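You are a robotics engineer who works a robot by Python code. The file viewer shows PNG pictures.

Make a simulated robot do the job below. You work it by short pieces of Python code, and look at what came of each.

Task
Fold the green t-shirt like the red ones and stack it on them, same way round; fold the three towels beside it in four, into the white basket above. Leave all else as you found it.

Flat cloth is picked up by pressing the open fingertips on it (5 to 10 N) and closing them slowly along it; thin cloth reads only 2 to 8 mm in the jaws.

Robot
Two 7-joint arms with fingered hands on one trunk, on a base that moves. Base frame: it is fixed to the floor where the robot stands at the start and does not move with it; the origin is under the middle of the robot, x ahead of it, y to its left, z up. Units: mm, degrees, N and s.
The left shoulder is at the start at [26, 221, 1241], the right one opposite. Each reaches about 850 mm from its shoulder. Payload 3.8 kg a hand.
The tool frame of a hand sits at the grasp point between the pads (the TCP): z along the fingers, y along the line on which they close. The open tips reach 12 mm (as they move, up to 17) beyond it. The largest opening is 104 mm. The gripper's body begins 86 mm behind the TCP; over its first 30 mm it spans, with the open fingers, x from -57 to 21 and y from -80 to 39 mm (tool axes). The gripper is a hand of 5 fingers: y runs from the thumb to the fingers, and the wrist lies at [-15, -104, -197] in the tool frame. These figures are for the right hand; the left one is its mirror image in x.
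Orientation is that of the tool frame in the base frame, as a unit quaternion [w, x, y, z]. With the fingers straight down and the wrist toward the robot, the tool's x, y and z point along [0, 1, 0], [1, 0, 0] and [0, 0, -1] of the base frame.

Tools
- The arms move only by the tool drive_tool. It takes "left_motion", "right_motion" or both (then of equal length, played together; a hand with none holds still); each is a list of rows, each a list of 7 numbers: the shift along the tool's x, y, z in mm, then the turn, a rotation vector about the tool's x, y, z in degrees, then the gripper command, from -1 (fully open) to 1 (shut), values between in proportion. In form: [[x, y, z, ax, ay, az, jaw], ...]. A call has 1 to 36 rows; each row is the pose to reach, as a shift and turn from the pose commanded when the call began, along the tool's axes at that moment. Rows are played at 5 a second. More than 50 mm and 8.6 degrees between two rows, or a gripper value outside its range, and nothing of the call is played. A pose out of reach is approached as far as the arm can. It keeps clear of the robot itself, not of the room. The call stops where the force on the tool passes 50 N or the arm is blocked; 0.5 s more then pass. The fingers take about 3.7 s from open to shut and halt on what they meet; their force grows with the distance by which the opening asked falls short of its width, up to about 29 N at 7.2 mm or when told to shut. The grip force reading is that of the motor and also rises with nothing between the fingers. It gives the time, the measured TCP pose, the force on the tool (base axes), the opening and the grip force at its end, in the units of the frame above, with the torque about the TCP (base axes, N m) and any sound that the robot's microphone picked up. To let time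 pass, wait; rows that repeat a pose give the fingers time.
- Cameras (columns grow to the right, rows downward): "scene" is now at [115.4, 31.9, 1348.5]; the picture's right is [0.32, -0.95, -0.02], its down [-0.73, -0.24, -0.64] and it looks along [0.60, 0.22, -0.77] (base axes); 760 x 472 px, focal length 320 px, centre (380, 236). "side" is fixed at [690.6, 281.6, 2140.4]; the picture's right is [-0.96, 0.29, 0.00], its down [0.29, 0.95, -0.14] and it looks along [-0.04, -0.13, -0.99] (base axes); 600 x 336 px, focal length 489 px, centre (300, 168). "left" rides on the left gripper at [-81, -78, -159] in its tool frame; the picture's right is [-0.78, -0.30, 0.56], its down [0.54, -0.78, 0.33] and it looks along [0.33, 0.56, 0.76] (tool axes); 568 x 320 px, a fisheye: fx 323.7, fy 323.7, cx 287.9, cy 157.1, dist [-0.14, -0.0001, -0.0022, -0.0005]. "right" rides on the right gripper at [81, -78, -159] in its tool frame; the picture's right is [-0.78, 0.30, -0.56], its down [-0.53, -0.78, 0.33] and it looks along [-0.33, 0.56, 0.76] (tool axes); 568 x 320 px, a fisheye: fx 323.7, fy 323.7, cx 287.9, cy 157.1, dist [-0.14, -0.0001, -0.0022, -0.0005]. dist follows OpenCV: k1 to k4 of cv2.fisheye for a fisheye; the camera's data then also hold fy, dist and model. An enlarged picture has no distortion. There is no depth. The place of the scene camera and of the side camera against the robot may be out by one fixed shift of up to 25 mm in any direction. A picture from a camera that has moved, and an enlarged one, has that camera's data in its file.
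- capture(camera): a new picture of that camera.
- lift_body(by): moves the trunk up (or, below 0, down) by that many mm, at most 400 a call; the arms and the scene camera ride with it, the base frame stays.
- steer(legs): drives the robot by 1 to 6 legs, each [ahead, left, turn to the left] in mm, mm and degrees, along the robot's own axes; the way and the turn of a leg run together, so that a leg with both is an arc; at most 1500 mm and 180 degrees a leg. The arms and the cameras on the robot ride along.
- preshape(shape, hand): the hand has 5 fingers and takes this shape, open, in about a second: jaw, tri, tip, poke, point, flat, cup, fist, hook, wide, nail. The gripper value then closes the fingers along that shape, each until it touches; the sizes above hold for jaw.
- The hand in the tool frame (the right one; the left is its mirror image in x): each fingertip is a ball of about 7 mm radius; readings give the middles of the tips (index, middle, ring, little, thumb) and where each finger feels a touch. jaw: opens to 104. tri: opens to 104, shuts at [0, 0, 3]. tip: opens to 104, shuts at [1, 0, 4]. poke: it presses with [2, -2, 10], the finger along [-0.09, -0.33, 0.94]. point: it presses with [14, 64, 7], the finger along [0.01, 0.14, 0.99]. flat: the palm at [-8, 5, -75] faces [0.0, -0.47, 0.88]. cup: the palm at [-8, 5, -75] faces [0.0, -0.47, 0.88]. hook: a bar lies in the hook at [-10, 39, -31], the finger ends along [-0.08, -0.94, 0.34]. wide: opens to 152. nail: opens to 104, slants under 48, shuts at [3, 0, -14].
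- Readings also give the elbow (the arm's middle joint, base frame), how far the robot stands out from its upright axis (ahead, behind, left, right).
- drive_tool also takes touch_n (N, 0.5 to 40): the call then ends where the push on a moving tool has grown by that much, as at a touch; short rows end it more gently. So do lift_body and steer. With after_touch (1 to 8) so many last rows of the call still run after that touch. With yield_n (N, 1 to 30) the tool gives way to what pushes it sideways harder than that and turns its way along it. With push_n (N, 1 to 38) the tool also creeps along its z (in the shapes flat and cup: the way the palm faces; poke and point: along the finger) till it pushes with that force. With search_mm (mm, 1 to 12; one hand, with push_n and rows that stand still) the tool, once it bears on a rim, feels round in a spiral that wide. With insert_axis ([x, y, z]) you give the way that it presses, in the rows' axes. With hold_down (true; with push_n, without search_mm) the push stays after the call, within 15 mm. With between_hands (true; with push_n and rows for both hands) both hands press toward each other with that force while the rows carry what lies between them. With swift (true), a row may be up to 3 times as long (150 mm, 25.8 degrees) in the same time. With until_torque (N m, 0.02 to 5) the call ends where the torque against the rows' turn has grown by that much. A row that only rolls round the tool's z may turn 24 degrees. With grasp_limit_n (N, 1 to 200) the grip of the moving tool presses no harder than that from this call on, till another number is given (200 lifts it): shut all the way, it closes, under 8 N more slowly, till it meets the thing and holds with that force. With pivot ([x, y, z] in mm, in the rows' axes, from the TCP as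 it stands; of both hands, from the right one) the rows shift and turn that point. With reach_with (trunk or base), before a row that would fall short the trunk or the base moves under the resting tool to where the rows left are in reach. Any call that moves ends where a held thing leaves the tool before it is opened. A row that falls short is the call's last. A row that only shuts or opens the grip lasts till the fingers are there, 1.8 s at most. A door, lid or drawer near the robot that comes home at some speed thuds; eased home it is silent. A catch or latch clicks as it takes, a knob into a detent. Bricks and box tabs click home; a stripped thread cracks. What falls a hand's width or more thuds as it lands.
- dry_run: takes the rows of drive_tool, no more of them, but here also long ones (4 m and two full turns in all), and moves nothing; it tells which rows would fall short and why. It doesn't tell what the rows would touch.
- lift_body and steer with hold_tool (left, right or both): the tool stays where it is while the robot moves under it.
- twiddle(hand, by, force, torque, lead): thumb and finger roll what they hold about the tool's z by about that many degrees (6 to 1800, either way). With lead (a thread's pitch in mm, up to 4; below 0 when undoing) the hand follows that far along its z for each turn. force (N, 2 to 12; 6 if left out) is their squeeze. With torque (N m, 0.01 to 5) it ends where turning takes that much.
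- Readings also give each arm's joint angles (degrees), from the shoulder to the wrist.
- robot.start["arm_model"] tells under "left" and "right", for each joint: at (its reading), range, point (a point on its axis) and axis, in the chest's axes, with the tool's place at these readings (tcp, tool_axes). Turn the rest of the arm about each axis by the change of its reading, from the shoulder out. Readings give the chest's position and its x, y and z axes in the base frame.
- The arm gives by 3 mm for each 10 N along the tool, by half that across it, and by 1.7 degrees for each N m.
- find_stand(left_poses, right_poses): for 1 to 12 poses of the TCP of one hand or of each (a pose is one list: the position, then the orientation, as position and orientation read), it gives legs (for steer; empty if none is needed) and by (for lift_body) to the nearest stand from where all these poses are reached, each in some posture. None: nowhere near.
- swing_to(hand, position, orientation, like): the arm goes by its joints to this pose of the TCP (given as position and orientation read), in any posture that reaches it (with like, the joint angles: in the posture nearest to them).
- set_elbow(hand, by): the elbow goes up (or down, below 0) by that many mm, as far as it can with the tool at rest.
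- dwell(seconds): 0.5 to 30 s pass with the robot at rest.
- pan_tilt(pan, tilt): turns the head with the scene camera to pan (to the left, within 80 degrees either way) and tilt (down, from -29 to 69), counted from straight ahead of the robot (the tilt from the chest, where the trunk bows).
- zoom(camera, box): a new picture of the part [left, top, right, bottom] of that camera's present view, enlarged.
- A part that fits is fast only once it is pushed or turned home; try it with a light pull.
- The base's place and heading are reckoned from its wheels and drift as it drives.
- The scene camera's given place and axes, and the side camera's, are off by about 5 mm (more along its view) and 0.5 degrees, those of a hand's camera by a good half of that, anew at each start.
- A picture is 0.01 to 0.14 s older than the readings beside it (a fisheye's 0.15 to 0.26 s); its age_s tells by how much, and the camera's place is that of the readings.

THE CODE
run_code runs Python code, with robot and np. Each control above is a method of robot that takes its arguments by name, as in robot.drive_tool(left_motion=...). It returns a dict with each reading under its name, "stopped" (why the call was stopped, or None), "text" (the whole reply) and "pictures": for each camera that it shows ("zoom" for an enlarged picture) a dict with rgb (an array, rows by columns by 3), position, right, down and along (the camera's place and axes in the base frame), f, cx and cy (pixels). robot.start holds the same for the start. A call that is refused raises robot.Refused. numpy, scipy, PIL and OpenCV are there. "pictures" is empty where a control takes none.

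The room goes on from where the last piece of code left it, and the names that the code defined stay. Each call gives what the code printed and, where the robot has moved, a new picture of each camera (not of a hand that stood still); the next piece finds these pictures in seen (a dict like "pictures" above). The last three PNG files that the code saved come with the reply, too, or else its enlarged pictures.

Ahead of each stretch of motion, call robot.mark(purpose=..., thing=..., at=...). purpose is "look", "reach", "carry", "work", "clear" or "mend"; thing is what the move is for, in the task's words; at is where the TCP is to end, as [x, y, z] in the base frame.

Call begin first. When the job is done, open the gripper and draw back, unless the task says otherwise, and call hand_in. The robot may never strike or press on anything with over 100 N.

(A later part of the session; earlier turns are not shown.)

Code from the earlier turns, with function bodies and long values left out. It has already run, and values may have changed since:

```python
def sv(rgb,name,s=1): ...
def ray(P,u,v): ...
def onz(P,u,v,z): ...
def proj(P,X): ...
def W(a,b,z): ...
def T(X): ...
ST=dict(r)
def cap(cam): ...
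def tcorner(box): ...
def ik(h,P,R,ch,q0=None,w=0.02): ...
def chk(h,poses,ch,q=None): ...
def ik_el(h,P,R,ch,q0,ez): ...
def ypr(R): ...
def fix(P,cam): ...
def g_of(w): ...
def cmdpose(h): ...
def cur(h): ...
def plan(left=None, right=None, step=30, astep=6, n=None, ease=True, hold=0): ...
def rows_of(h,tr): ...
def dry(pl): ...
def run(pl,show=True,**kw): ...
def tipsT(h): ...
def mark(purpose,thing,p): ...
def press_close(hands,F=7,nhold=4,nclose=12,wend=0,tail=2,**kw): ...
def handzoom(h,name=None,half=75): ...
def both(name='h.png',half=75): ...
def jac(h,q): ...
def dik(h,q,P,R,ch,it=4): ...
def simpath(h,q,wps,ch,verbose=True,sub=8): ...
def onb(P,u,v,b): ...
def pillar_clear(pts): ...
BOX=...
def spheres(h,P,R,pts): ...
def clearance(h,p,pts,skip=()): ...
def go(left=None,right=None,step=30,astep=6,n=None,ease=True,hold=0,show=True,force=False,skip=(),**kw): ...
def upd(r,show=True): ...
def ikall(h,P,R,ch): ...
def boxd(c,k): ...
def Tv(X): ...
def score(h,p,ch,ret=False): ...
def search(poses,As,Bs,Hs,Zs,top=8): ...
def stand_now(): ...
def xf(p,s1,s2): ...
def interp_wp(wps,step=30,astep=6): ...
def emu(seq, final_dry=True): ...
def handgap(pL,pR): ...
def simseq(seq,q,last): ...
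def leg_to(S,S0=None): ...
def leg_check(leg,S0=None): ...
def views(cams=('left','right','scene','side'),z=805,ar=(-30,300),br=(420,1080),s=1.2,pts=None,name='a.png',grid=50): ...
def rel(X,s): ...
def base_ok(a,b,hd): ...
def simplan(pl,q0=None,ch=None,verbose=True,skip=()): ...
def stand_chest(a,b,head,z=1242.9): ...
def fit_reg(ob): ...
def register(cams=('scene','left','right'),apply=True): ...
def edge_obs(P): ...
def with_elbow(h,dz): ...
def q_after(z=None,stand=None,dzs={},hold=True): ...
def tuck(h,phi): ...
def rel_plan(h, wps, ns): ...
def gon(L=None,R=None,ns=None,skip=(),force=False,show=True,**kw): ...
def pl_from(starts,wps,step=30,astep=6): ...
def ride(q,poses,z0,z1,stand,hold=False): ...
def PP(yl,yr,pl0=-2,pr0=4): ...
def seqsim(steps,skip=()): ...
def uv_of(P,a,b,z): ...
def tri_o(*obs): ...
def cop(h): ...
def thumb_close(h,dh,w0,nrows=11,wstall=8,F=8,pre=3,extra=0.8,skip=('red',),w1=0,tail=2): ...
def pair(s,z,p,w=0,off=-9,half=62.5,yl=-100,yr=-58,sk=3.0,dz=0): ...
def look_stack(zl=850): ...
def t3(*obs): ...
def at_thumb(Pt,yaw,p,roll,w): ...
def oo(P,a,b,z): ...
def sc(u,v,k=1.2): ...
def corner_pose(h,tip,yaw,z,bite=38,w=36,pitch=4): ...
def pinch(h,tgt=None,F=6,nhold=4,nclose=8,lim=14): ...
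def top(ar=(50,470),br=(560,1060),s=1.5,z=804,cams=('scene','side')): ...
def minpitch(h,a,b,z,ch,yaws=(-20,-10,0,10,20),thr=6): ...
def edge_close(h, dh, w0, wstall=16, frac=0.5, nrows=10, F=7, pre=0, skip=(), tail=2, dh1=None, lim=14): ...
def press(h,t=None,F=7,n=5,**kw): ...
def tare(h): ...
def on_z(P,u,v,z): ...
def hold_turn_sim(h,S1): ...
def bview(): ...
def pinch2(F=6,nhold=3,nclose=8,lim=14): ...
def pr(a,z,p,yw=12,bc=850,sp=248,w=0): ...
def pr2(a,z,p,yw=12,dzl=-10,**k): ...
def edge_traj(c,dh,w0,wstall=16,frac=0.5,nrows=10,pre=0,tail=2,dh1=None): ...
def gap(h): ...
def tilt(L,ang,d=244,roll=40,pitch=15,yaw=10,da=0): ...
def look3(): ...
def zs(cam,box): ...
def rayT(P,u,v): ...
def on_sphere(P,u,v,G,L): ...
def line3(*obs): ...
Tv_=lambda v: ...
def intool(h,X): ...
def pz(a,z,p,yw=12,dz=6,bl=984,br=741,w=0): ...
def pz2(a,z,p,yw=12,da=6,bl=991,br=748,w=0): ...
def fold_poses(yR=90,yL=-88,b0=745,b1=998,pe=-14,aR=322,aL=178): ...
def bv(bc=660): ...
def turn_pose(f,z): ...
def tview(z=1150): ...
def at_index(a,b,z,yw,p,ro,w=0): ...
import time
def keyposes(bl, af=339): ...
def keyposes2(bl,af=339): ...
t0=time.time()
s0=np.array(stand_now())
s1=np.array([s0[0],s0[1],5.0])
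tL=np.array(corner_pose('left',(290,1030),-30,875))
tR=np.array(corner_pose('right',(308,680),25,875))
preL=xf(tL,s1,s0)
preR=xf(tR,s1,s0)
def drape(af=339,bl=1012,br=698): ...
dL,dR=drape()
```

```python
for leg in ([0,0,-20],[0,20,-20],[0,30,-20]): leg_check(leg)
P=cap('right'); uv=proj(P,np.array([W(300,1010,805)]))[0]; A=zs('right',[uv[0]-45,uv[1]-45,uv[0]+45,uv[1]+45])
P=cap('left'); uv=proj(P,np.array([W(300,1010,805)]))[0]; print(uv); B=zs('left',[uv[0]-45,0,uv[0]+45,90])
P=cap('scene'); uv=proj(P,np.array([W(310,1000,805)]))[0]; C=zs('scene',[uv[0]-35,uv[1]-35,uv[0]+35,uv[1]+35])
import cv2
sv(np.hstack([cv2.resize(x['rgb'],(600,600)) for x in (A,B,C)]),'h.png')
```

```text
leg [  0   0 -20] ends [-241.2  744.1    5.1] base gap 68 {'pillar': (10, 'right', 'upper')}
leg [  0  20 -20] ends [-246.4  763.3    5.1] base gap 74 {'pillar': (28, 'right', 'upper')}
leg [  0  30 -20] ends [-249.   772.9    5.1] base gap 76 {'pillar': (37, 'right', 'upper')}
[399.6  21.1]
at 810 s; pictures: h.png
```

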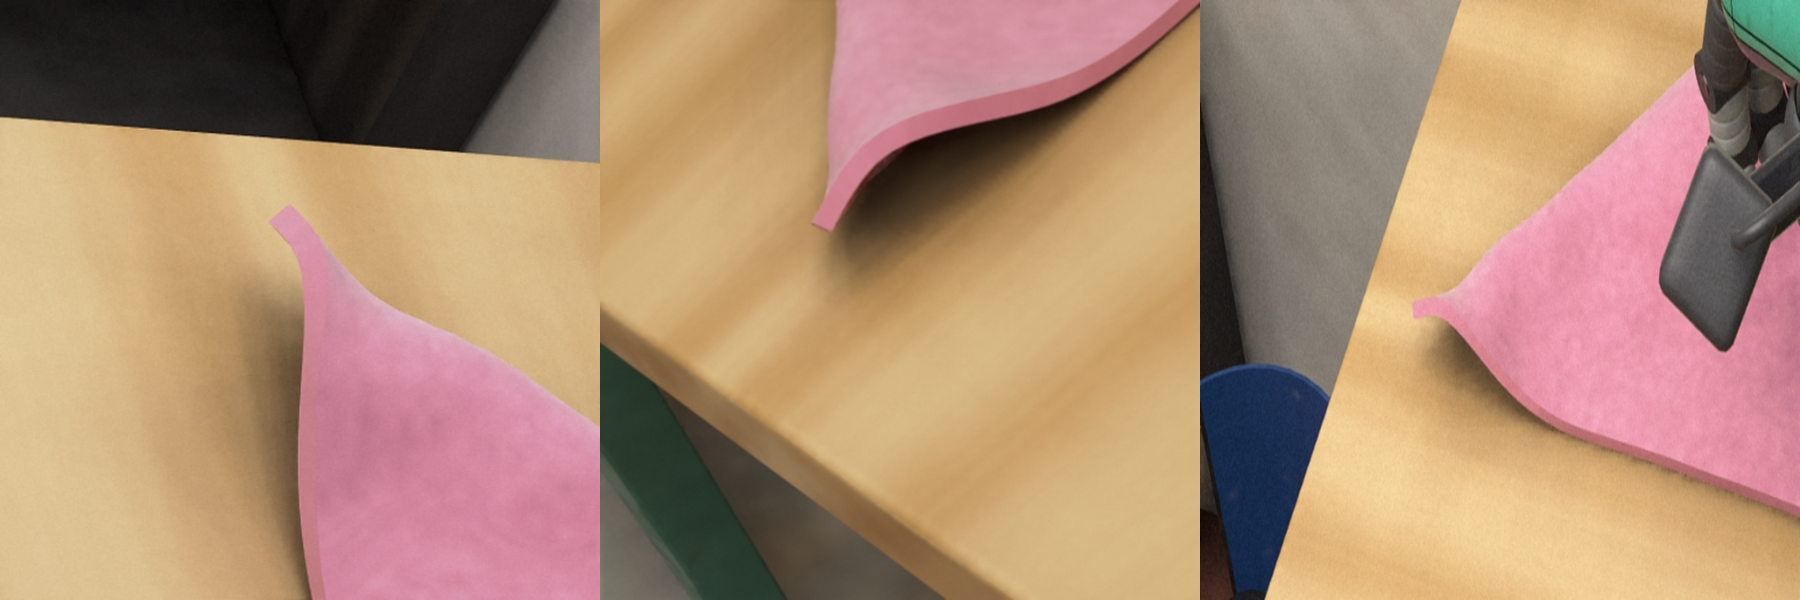

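```python
mark('reach','pink towel',(300,705,875))
r=upd(robot.steer(legs=[[0,25,-20]]))
print(stand_now(),cur('left'),cur('right'))
top(ar=(150,600),br=(600,1100),s=1.7)
both(half=90)
```

```text
t 811.5 stopped: None
  l T [ 281.8 1047.   875.5] ypr [-30.3   4.1   0.3] F [-0.4 -0.   0.1] w 35.4 g 0.0 q [ 27  39 -26  86  58 -56 -21] elb [-138 1173 1059]
  r T [299.1 702.9 875.6] ypr [24.8  4.1  0.1] F [ 0.1 -0.5  0. ] w 36.2 g 0.1 q [ 32  32 -43  95  28 -58  23] elb [ -53  426 1048]
(np.float64(-248.3532068859533), np.float64(768.0140830920908), np.float64(4.564754782547979)) [ 281.8 1047.   875.5  -30.3    4.1    0.3   36. ] [299.1 702.9 875.6  24.8   4.1   0.1  36. ]
at 811 s; pictures: scene, right, left, side, a.png, h.png
```

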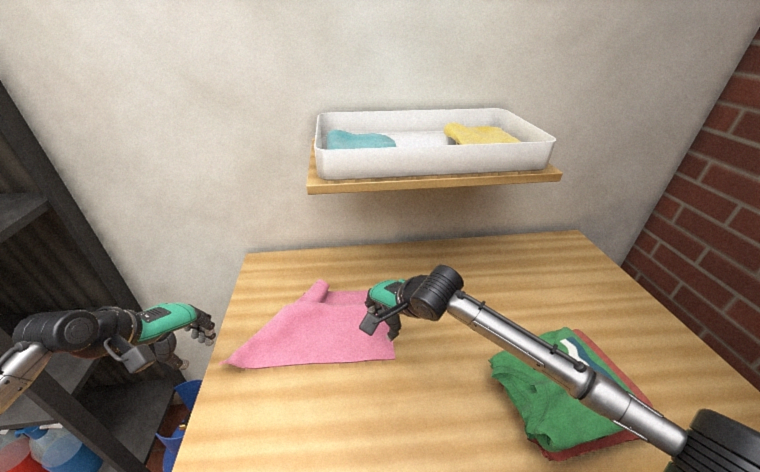

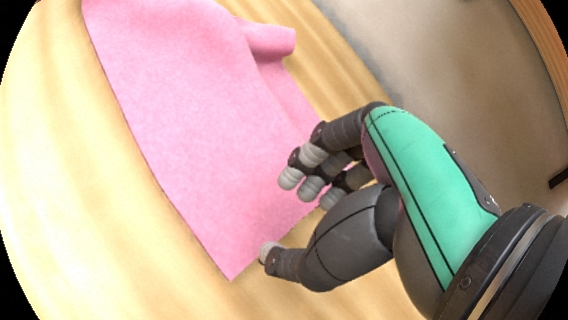

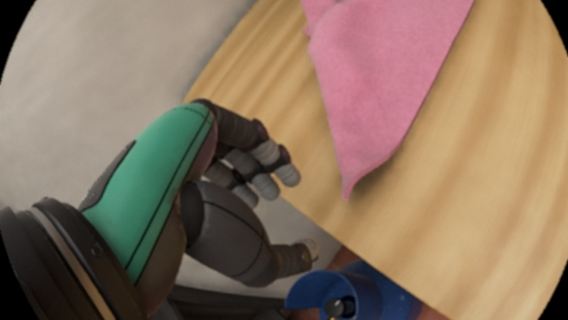

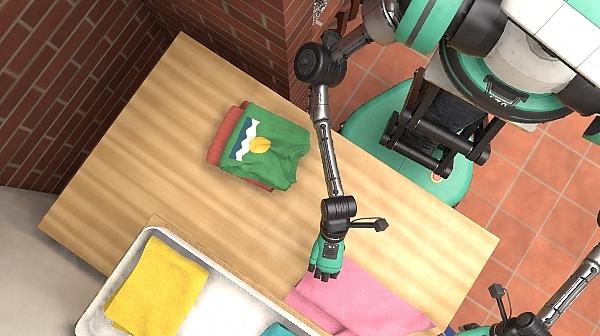

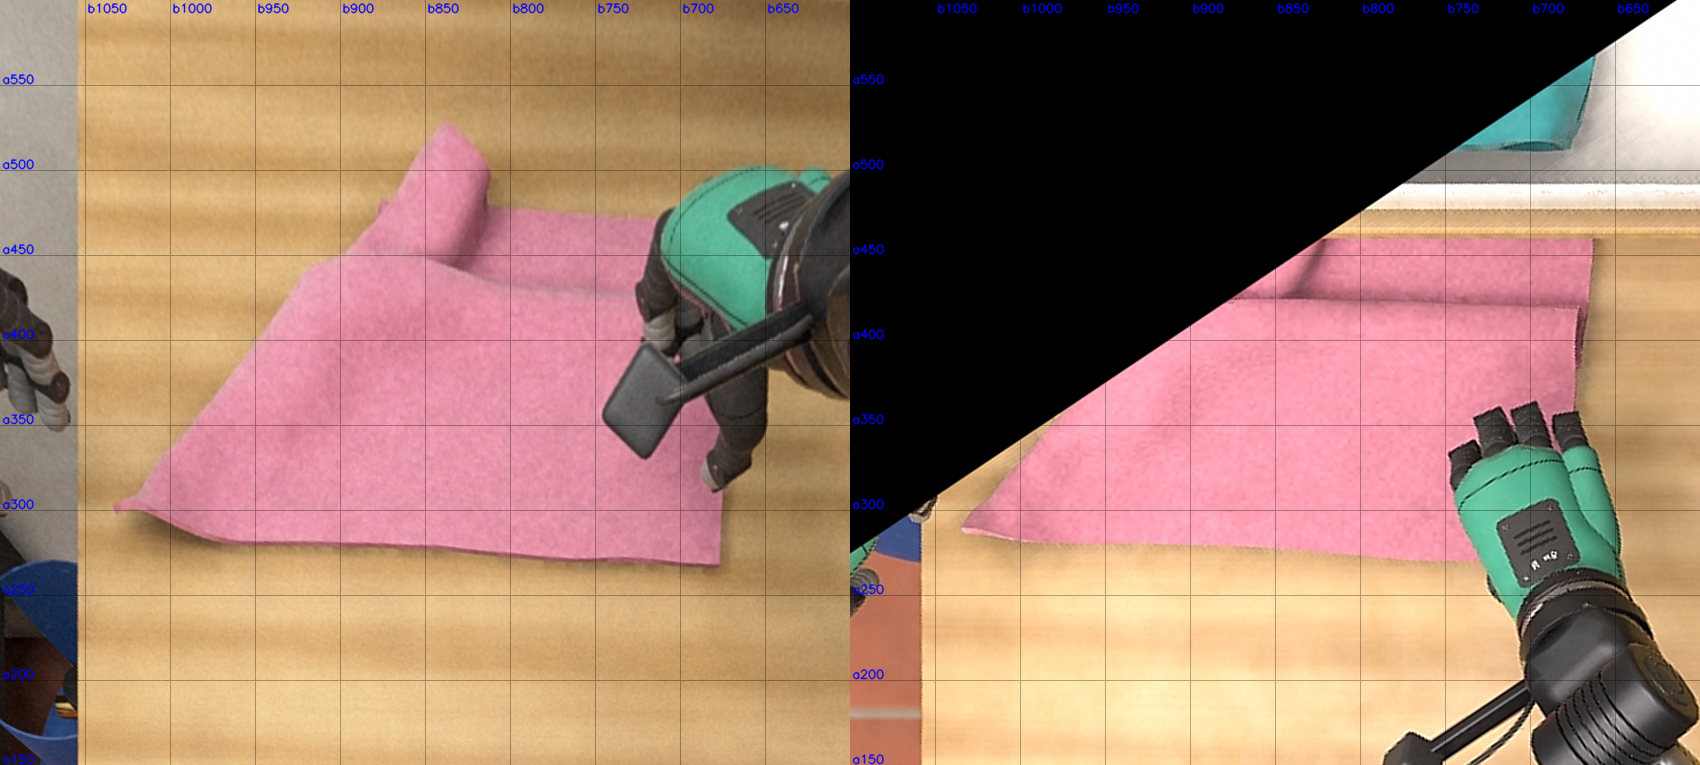

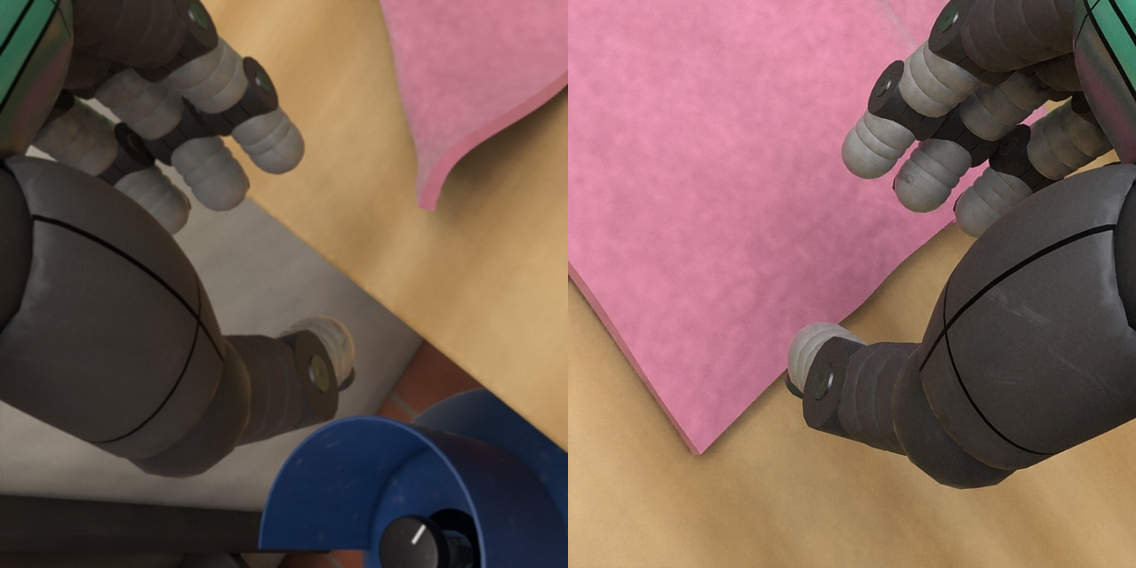

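```python
PL=handzoom('left',half=90); PR=handzoom('right',half=90)
for z in (805,815,820,825): print(z,T(onz(PL,426,208,z)))
print(T(onz(PR,701-568,452,805)))
# long-edge points in the left cam on the table for frame offset
PLf=cap('left'); print(T(onz(PLf,470,8,803)),T(onz(PLf,400,148,803)))
```

```text
805 [ 299.8 1022.2  805. ]
815 [ 293.7 1022.2  815. ]
820 [ 290.6 1022.2  820. ]
825 [ 287.5 1022.2  825. ]
[270.4 678.3 805. ]
[274.7 777.2 803. ] [281.5 962.8 803. ]
at 811 s; pictures: 1849_zoom.png, 1851_zoom.png
```

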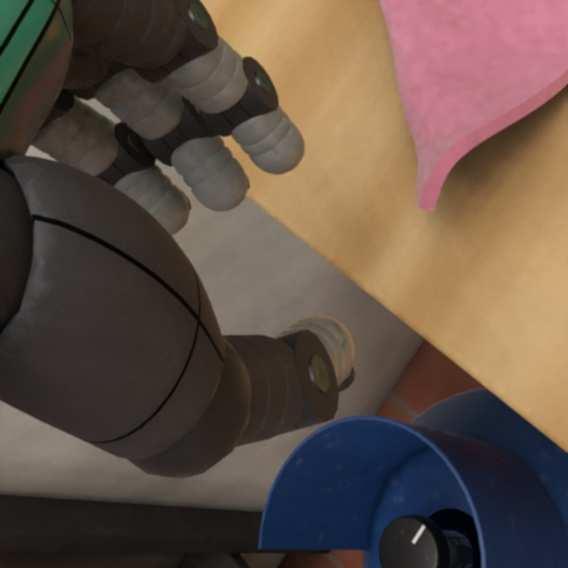

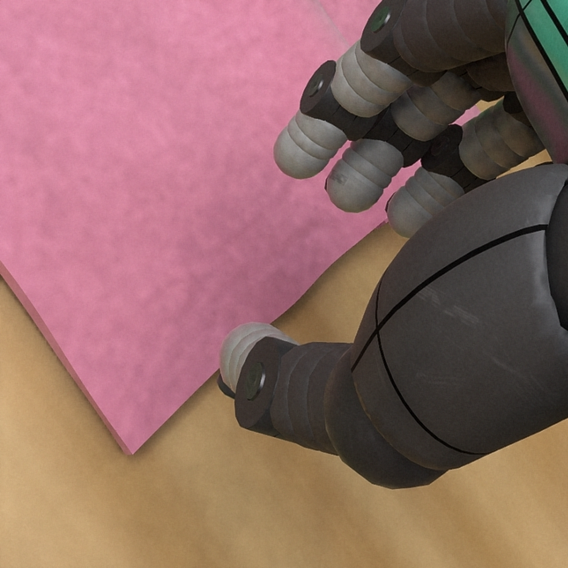

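```python
pL=corner_pose('left',(290,1022),-52,819,bite=33); pR=corner_pose('right',(270.4,678.3),32,817,bite=36); print(pL,pR)
mark('reach','pink towel',pR[:3])
r=go([(pL[0],pL[1]+2,848,-50,4,0,36),pL],[(pR[0]+2,pR[1]+1,842,31,4,0,36),pR],step=16,astep=6,skip=('table',))
both(half=70)
```

```text
(np.float64(292.95526491858845), np.float64(1014.156760282832), 819, -52, 4, 0, 36) (np.float64(278.4037308971377), np.float64(686.2492321469563), 817, 32, 4, 0, 36)
sim l err 0 limit margin 52(j2) end q [ 36  29 -32  64  73 -59 -56] elb [ -93 1135 1058] {}
sim r err 0 limit margin 47(j4) end q [ 28  35 -45  91  34 -47  13] elb [ -72  410 1044] {'pillar': (12, 'upper')}
dry: 7 rows; every row is in reach
t 814.0 stopped: None
  l T [ 292.6 1015.3  818.8] ypr [-51.9   4.1   0.1] F [-0.1 -0.2  0.4] w 35.4 g 0.0 q [ 36  29 -31  64  73 -59 -56] elb [ -94 1135 1057]
  r T [278.3 685.6 816.8] ypr [31.8  4.2 -0. ] F [ 0.3 -0.5  0.6] w 36.5 g 0.1 q [ 28  35 -45  92  34 -47  13] elb [ -73  410 1044]
at 814 s; pictures: scene, right, left, side, h.png
```

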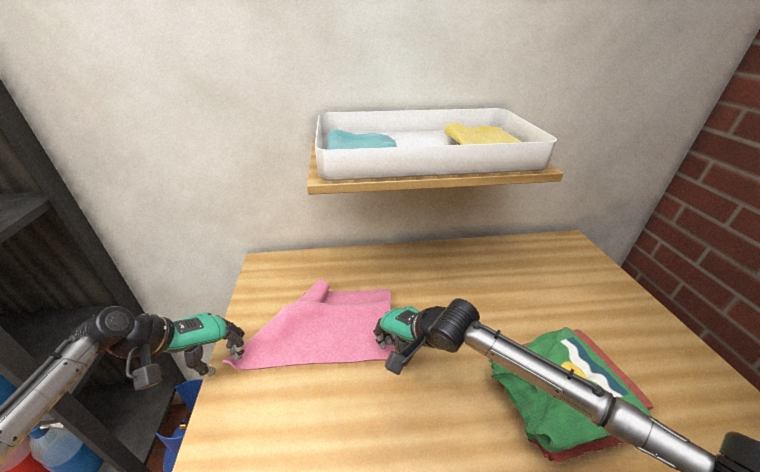

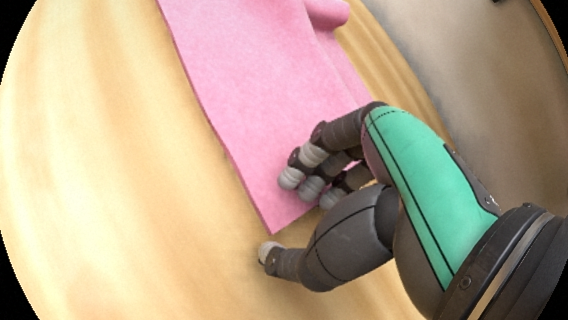

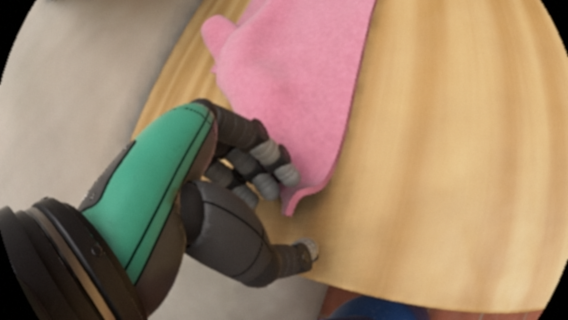

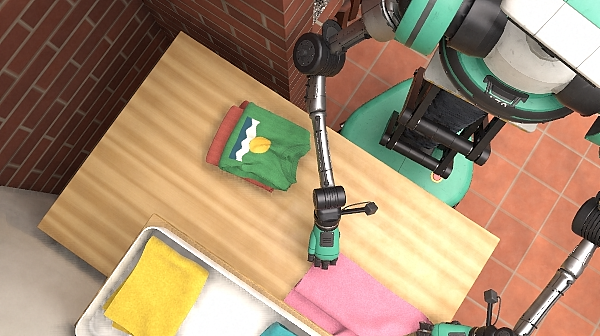

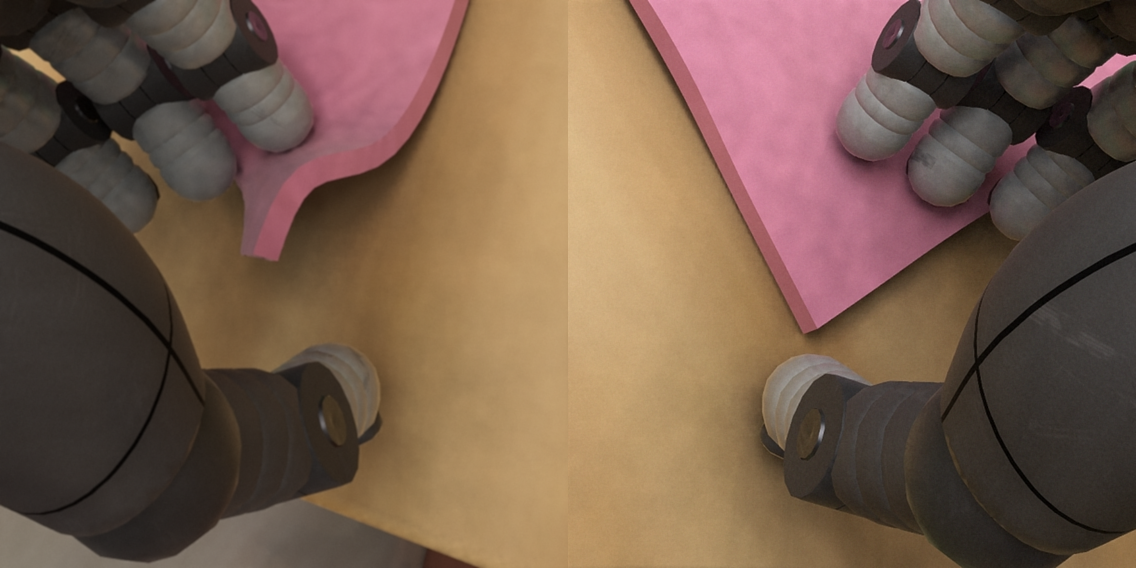

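```python
mark('reach','pink towel',cur('right')[:3])
r=pinch2(F=6,nhold=2,nclose=8)
both(half=70)
```

```text
t 818.3 stopped: None
  l T [ 293.7 1013.3  814.1] ypr [-51.9   4.5   0. ] F [ 0.4 -0.8  5.7] w 12.2 g 14.1 q [ 36  29 -31  63  73 -58 -58] elb [ -93 1131 1055]
  r T [279.5 687.  814.2] ypr [31.8  4.5  0. ] F [1.8 0.  6.5] w 11.9 g 14.1 q [ 27  35 -45  91  33 -46  13] elb [ -73  411 1043]
[[-6.2, 13.2, 2.8], [10.5, 12.3, 3.1], [27.2, 8.5, 0.3], [41.2, 10.6, -12.0], [-1.2, -2.2, -1.3]] [[6.5, 11.4, 3.5], [-10.8, 10.9, 2.2], [-26.9, 7.7, -0.5], [-41.7, 10.1, -11.9], [1.6, -3.9, 0.2]]
at 819 s; pictures: scene, right, left, side, h.png
```

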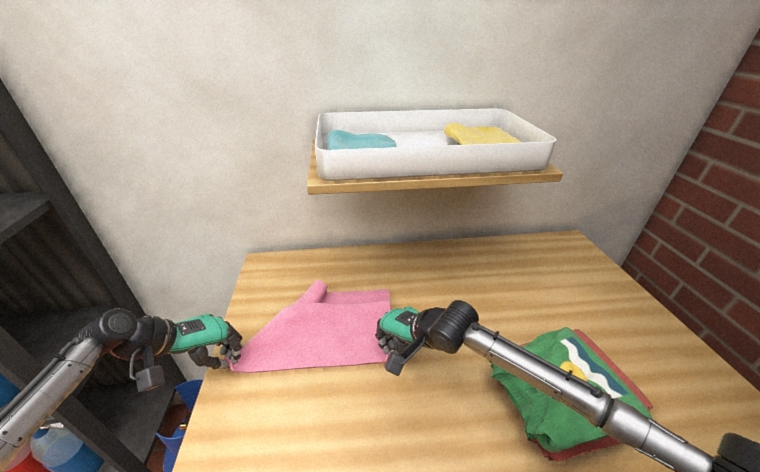

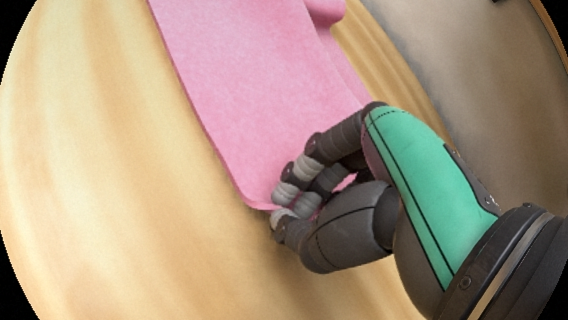

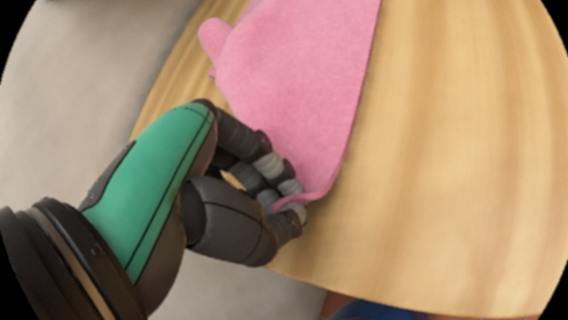

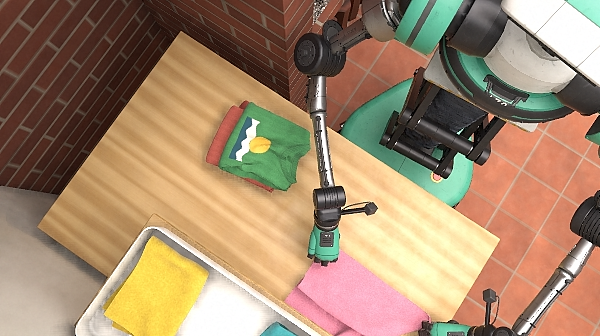

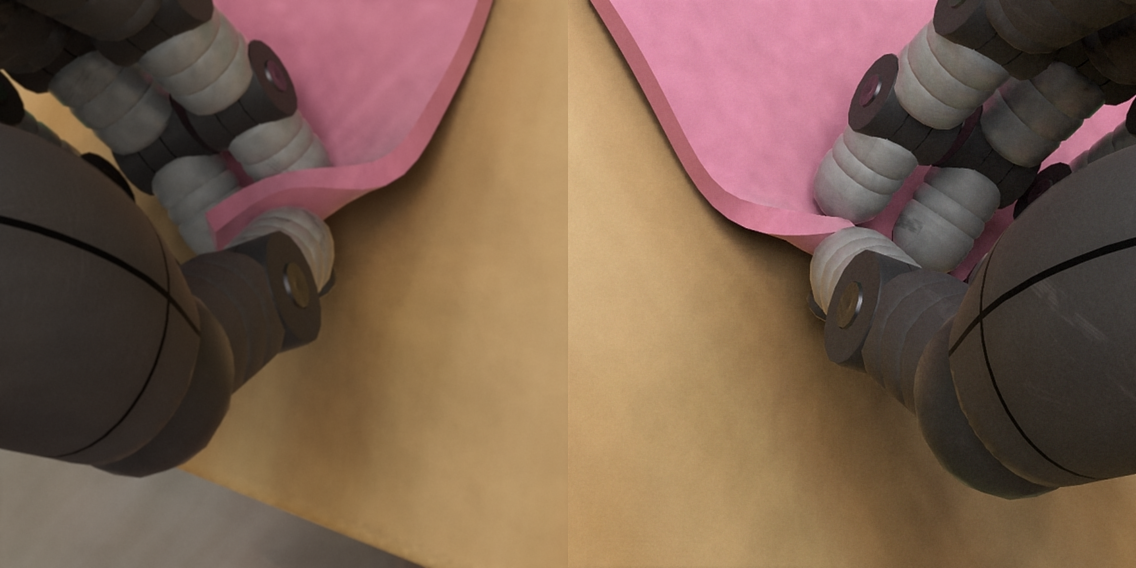

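```python
A=handzoom('right',half=35)
P=cap('scene'); uv=proj(P,np.array([W(280,687,810)]))[0]; C=zs('scene',[uv[0]-25,uv[1]-25,uv[0]+25,uv[1]+25])
P=cap('left'); uv=proj(P,np.array([W(280,687,810)]))[0]; print(uv)
sv(np.hstack([cv2.resize(x['rgb'],(700,700)) for x in (A,C)]),'h.png')
print([k for k in ST if 'touch' in k or 'finger' in k]); print(r['text'][-900:])
```

```text
[377.5 -57.9]
['left_fingertips', 'right_fingertips']
8.5, 0.3], [41.2, 10.6, -12.0], [-1.2, -2.2, -1.3]]
left_joint angles: [35.7, 28.6, -30.8, 63.2, 72.9, -58.1, -57.5]
left_elbow: [54.9, 454.9, 1055.3]
right_position: [626.4, 357.5, 814.2]
right_orientation: [0.006, 0.155, 0.987, 0.039]
right_force: [1.4, 1.2, 6.5]
right_mean force: [0.5, 0.25, 5.35]
right_moment: [0.08, 0.07, 0.04]
right_width: 11.9
right_grasp_force: 14.1
right_shape: jaw
right_fingertips: [[6.5, 11.4, 3.5], [-10.8, 10.9, 2.2], [-26.9, 7.7, -0.5], [-41.7, 10.1, -11.9], [1.6, -3.9, 0.2]]
right_joint angles: [27.3, 35.0, -45.0, 91.1, 33.3, -45.9, 12.8]
right_elbow: [536.0, -81.0, 1042.9]
trunk travel left (down, up): [-334.0, 122.0]
robot x, y, heading: [171.6, 77.6, 45.0]
stands out: [630.0, 380.0, 420.0, 450.0]
chest position: [155.9, 63.6, 1262.9]
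chest axes: [[0.7041, 0.7089, -0.0404], [-0.7095, 0.7047, 0.0001], [0.0285, 0.0287, 0.9992]]
head pan, tilt: [-12.1, 32.9]
at 820 s; pictures: h.png
```

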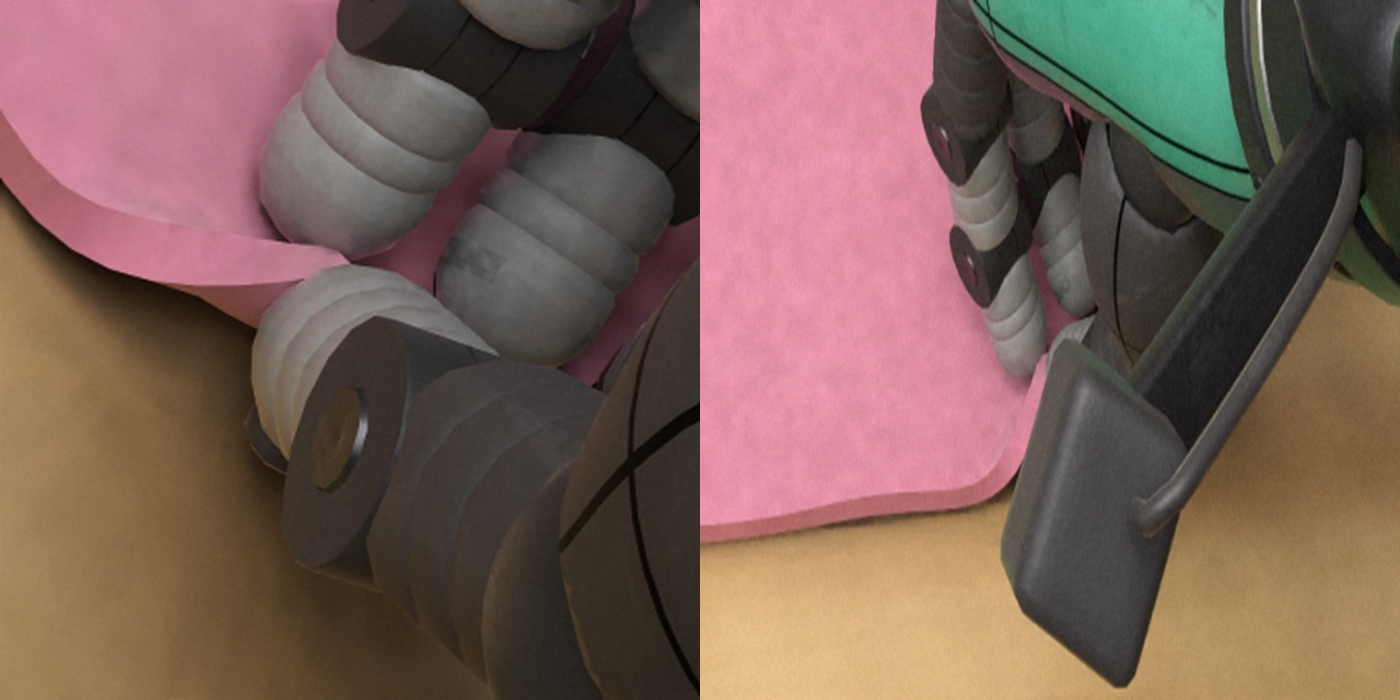

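```python
mark('work','pink towel',(285,700,900))
r=go([(293,1013,830,-50,5,0,0),(290,1014,900,-30,9,0,0)],[(281,689,830,31,5,0,0),(285,698,900,22,9,0,0)],step=16,astep=5,skip=('table',))
both(half=70)
```

```text
sim l err 0 limit margin 52(j2) end q [ 27  37 -26  91  55 -53 -17] elb [-139 1167 1054] {}
sim r err 0 limit margin 39(j4) end q [ 27  35 -40 104  22 -58  28] elb [ -74  411 1043] {'pillar': (14, 'upper')}
dry: 8 rows; every row is in reach
t 821.8 stopped: None
  l T [ 290.3 1014.6  898.1] ypr [-30.1   8.3   0.2] F [-0.7 -0.3 -0.2] w 7.3 g 13.5 q [ 27  37 -26  91  55 -54 -17] elb [-137 1166 1053]
  r T [285.3 697.3 898.2] ypr [22.1  8.3 -0.2] F [ 0.2 -0.3  0.1] w 11.3 g 13.7 q [ 27  34 -40 104  22 -59  28] elb [ -72  413 1043]
at 822 s; pictures: scene, right, left, side, h.png
```

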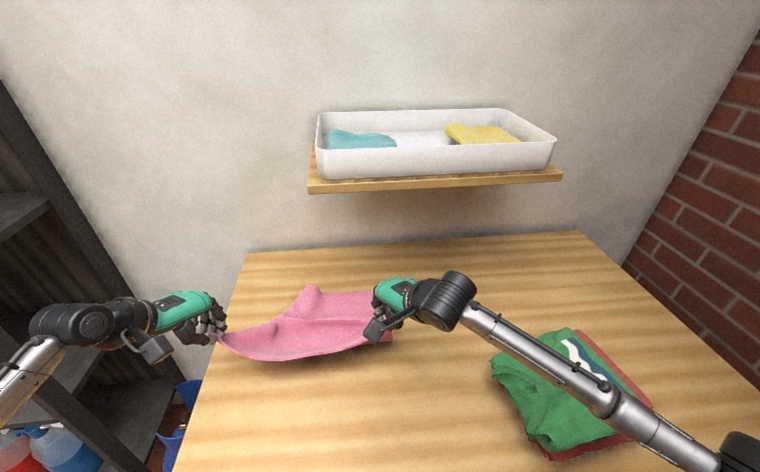

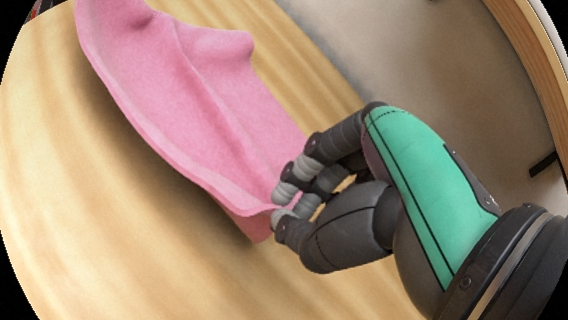

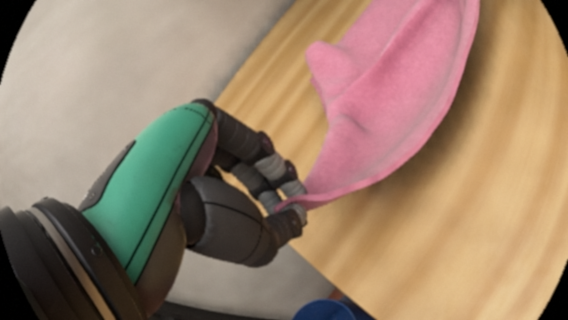

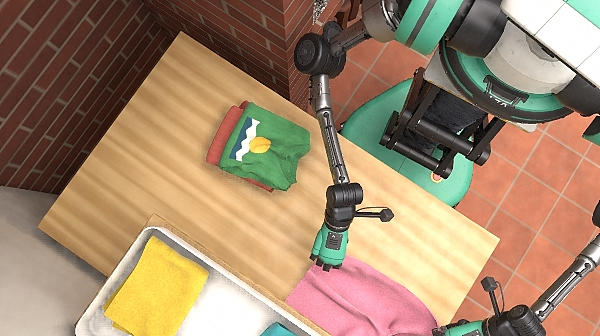

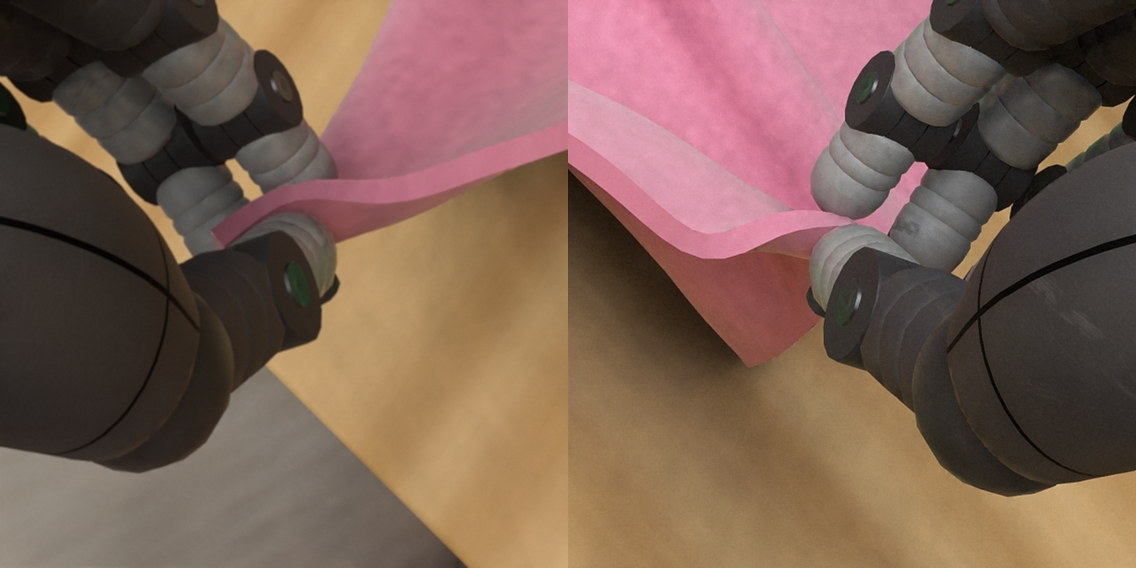

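```python
mark('work','pink towel',(320,696,1140))
r=go([(296,1017,1020,-16,17,0,0),(320,1018,1140,-12,25,0,0)],[(296,697,1020,12,17,0,0),(320,696,1140,10,25,0,0)],step=26,astep=5,skip=('table',))
P=cap('scene'); uv=proj(P,np.array([W(320,1060,1160),W(320,650,830)])); print(uv)
A=zs('scene',[60,100,520,420]); sv(A['rgb'],'a.png')
```

```text
sim l err 0 limit margin 33(j4) end q [ 38  37 -17 110  39 -68  13] elb [-100 1173 1085] {}
sim r err 0 limit margin 25(j4) end q [ 43  30 -31 118  16 -81  37] elb [ -10  435 1081] {'pillar': (18, 'upper'), 'shelf': (68, 'hand0'), 'basket': (61, 'hand0')}
dry: 11 rows; every row is in reach
t 824.6 stopped: None
  l T [ 319.  1019.1 1139.2] ypr [-11.7  25.3  -0.1] F [-0.4  0.1  0.3] w 7.3 g 14.0 q [ 38  37 -16 111  39 -68  13] elb [-102 1173 1083]
  r T [ 319.4  695.7 1139.4] ypr [10.1 24.9  0.1] F [ 0.4 -0.3 -0.3] w 5.9 g 13.7 q [ 43  30 -31 118  16 -81  36] elb [ -11  435 1080]
[[132.1 207.3]
 [404.3 328.8]]
at 825 s; pictures: scene, right, left, side, a.png
```

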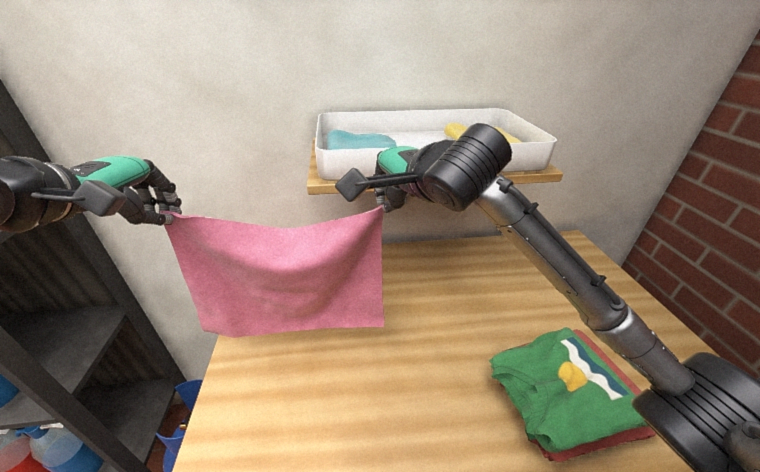

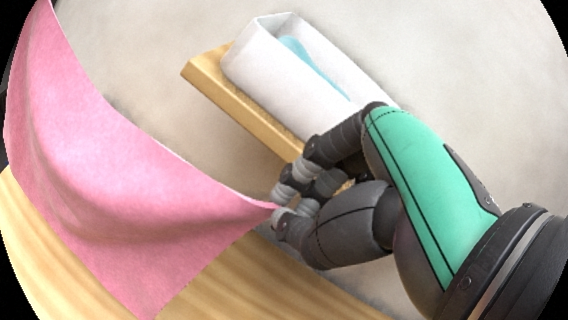

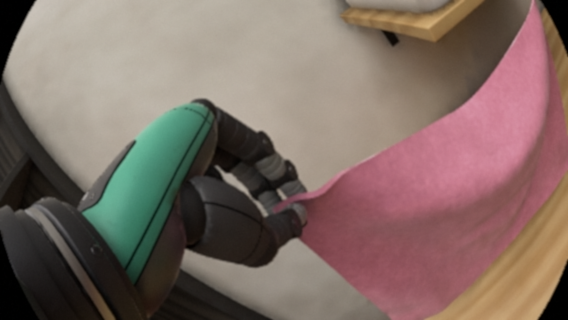

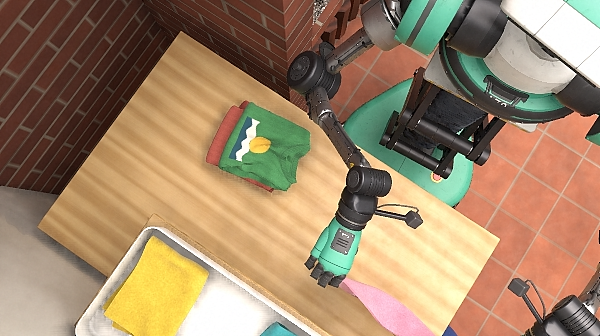

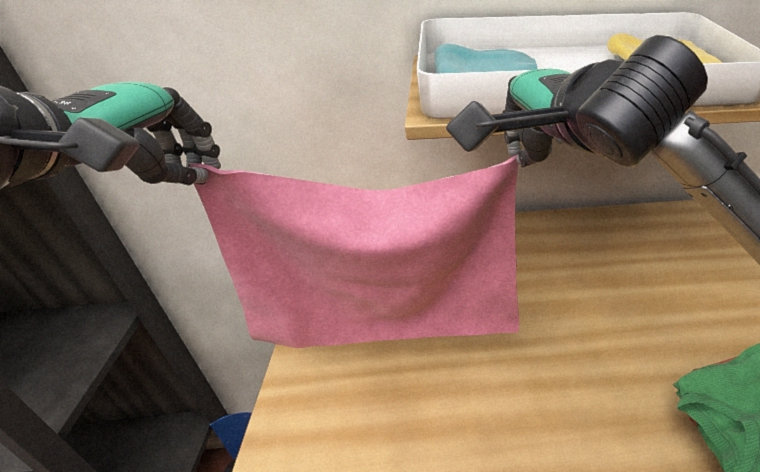

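```python
S=cap('scene'); R_=cap('right'); L_=cap('left'); D=cap('side')
def ona(P,u,v,a):
    o,d=ray(P,u,v); o2=T(o); d2=T(o+d)-o2; return np.round(o2+d2*(a-o2[0])/d2[0],1)
for n,(u,v) in dict(BL=(249,340),BLm=(298,348),Bm=(400,340),BR=(518,332),TL=(198,166),TR=(518,156),Tm=(372,190)).items(): print(n,ona(A,u,v,322))
print('right cam BR',t3((A,518,332),(R_,149,322)))
print('Tm',t3((A,372,190),(R_,117,112),(L_,462,105)))
Z=zs('side',[320,250,480,336]); sv(Z['rgb'],'a.png',2)
both(half=70)
```

```text
BL [ 322.  1050.6  884.1]
BLm [322.  995.3 858.8]
Bm [322.  860.4 854.6]
BR [322.  695.2 846.8]
TL [ 322.  1019.2 1147.2]
TR [ 322.   698.7 1137.1]
Tm [ 322.   857.4 1105.5]
right cam BR (array([318.5, 695.8, 851.1]), array([0.1, 0.1]))
Tm (array([ 374.4,  857.8, 1069.4]), array([11.2,  9.3,  2.4]))
at 827 s; pictures: a.png, h.png
```

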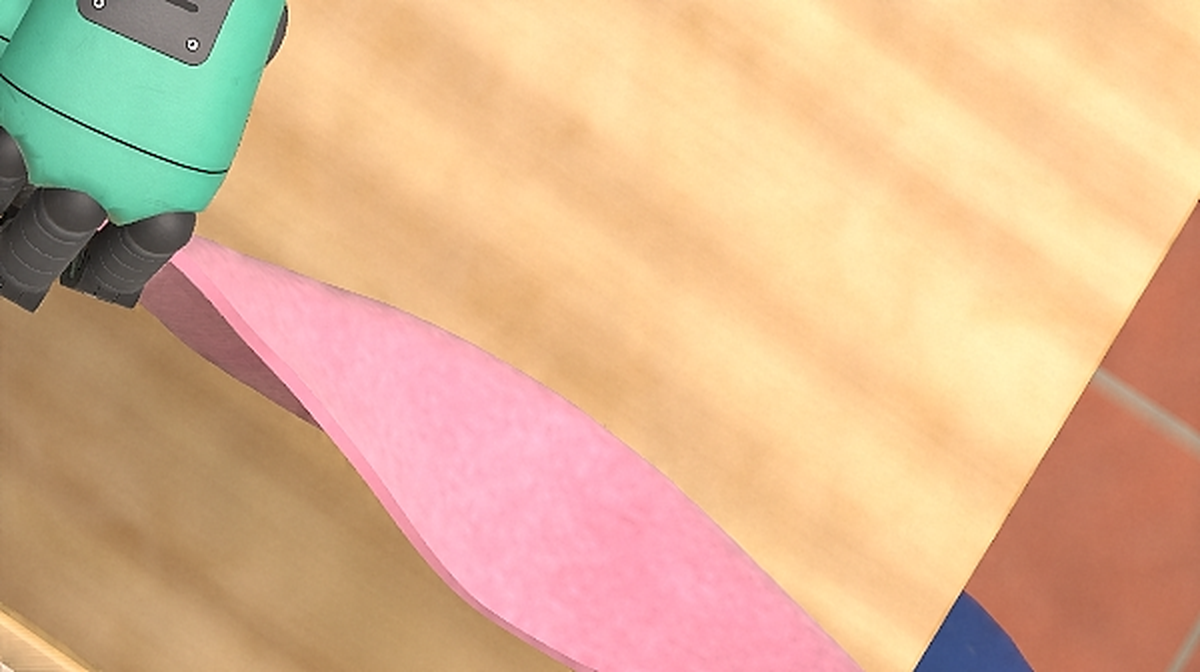

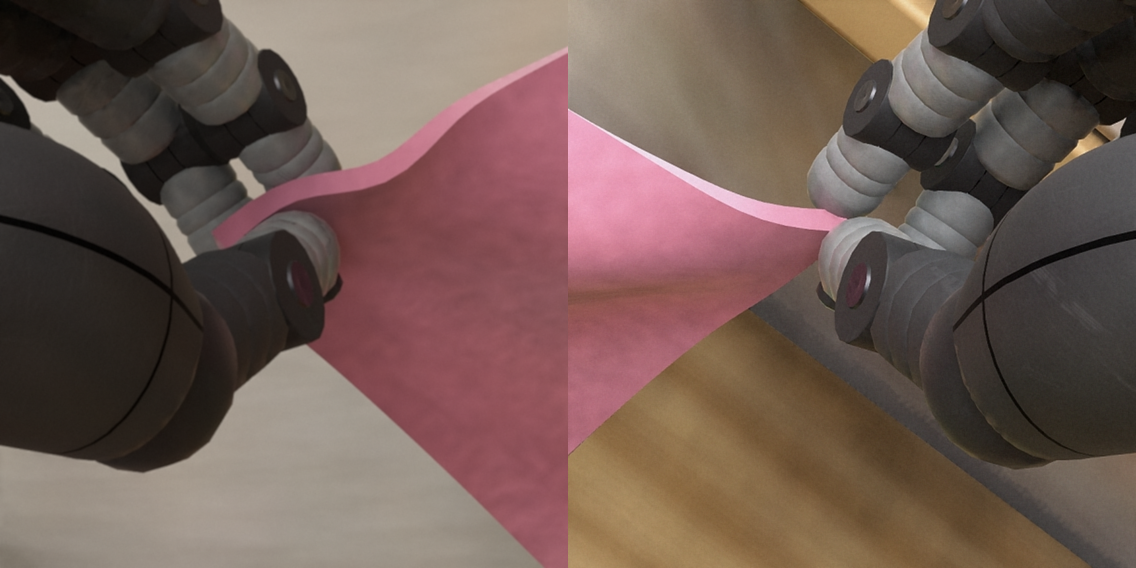

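```python
def pzp(a,z,p,bl=1026,br=689,dz=10,da=0,w=0,yl=-12,yr=10): return (a-da/2,bl,z-dz/2,yl,p,0,w),(a+da/2,br,z+dz/2,yr,p,0,w)
l,r_=pzp(324,1144,25)
mark('work','pink towel',r_[:3])
r=gon([l,l],[r_,r_],[3,1])
A=zs('scene',[60,100,520,420]); sv(A['rgb'],'a.png')
for n,(u,v) in dict(BR=(518,332)).items(): print(n,ona(A,u,v,322))
both(half=70)
```

```text
sim l err 0 limit margin 33(j4) end q [ 38  37 -16 109  40 -67  12] elb [-100 1174 1086] {}
sim r err 0 limit margin 26(j4) end q [ 44  30 -30 117  17 -81  36] elb [  -7  434 1085] {'pillar': (50, 'upper'), 'basket': (59, 'hand0')}
dry: 4 rows; every row is in reach
t 828.4 stopped: None
  l T [ 324.2 1026.1 1139. ] ypr [-11.8  24.8  -0.2] F [-0.5 -0.1  0.6] w 7.3 g 14.2 q [ 38  37 -16 109  40 -68  12] elb [ -99 1173 1086]
  r T [ 323.6  689.  1149.6] ypr [10.2 25.4 -0.1] F [ 0.4 -0.   0.1] w 3.0 g 14.0 q [ 44  30 -30 118  17 -81  36] elb [  -8  433 1085]
BR [322.  695.2 846.8]
at 829 s; pictures: scene, right, left, side, a.png, h.png
```

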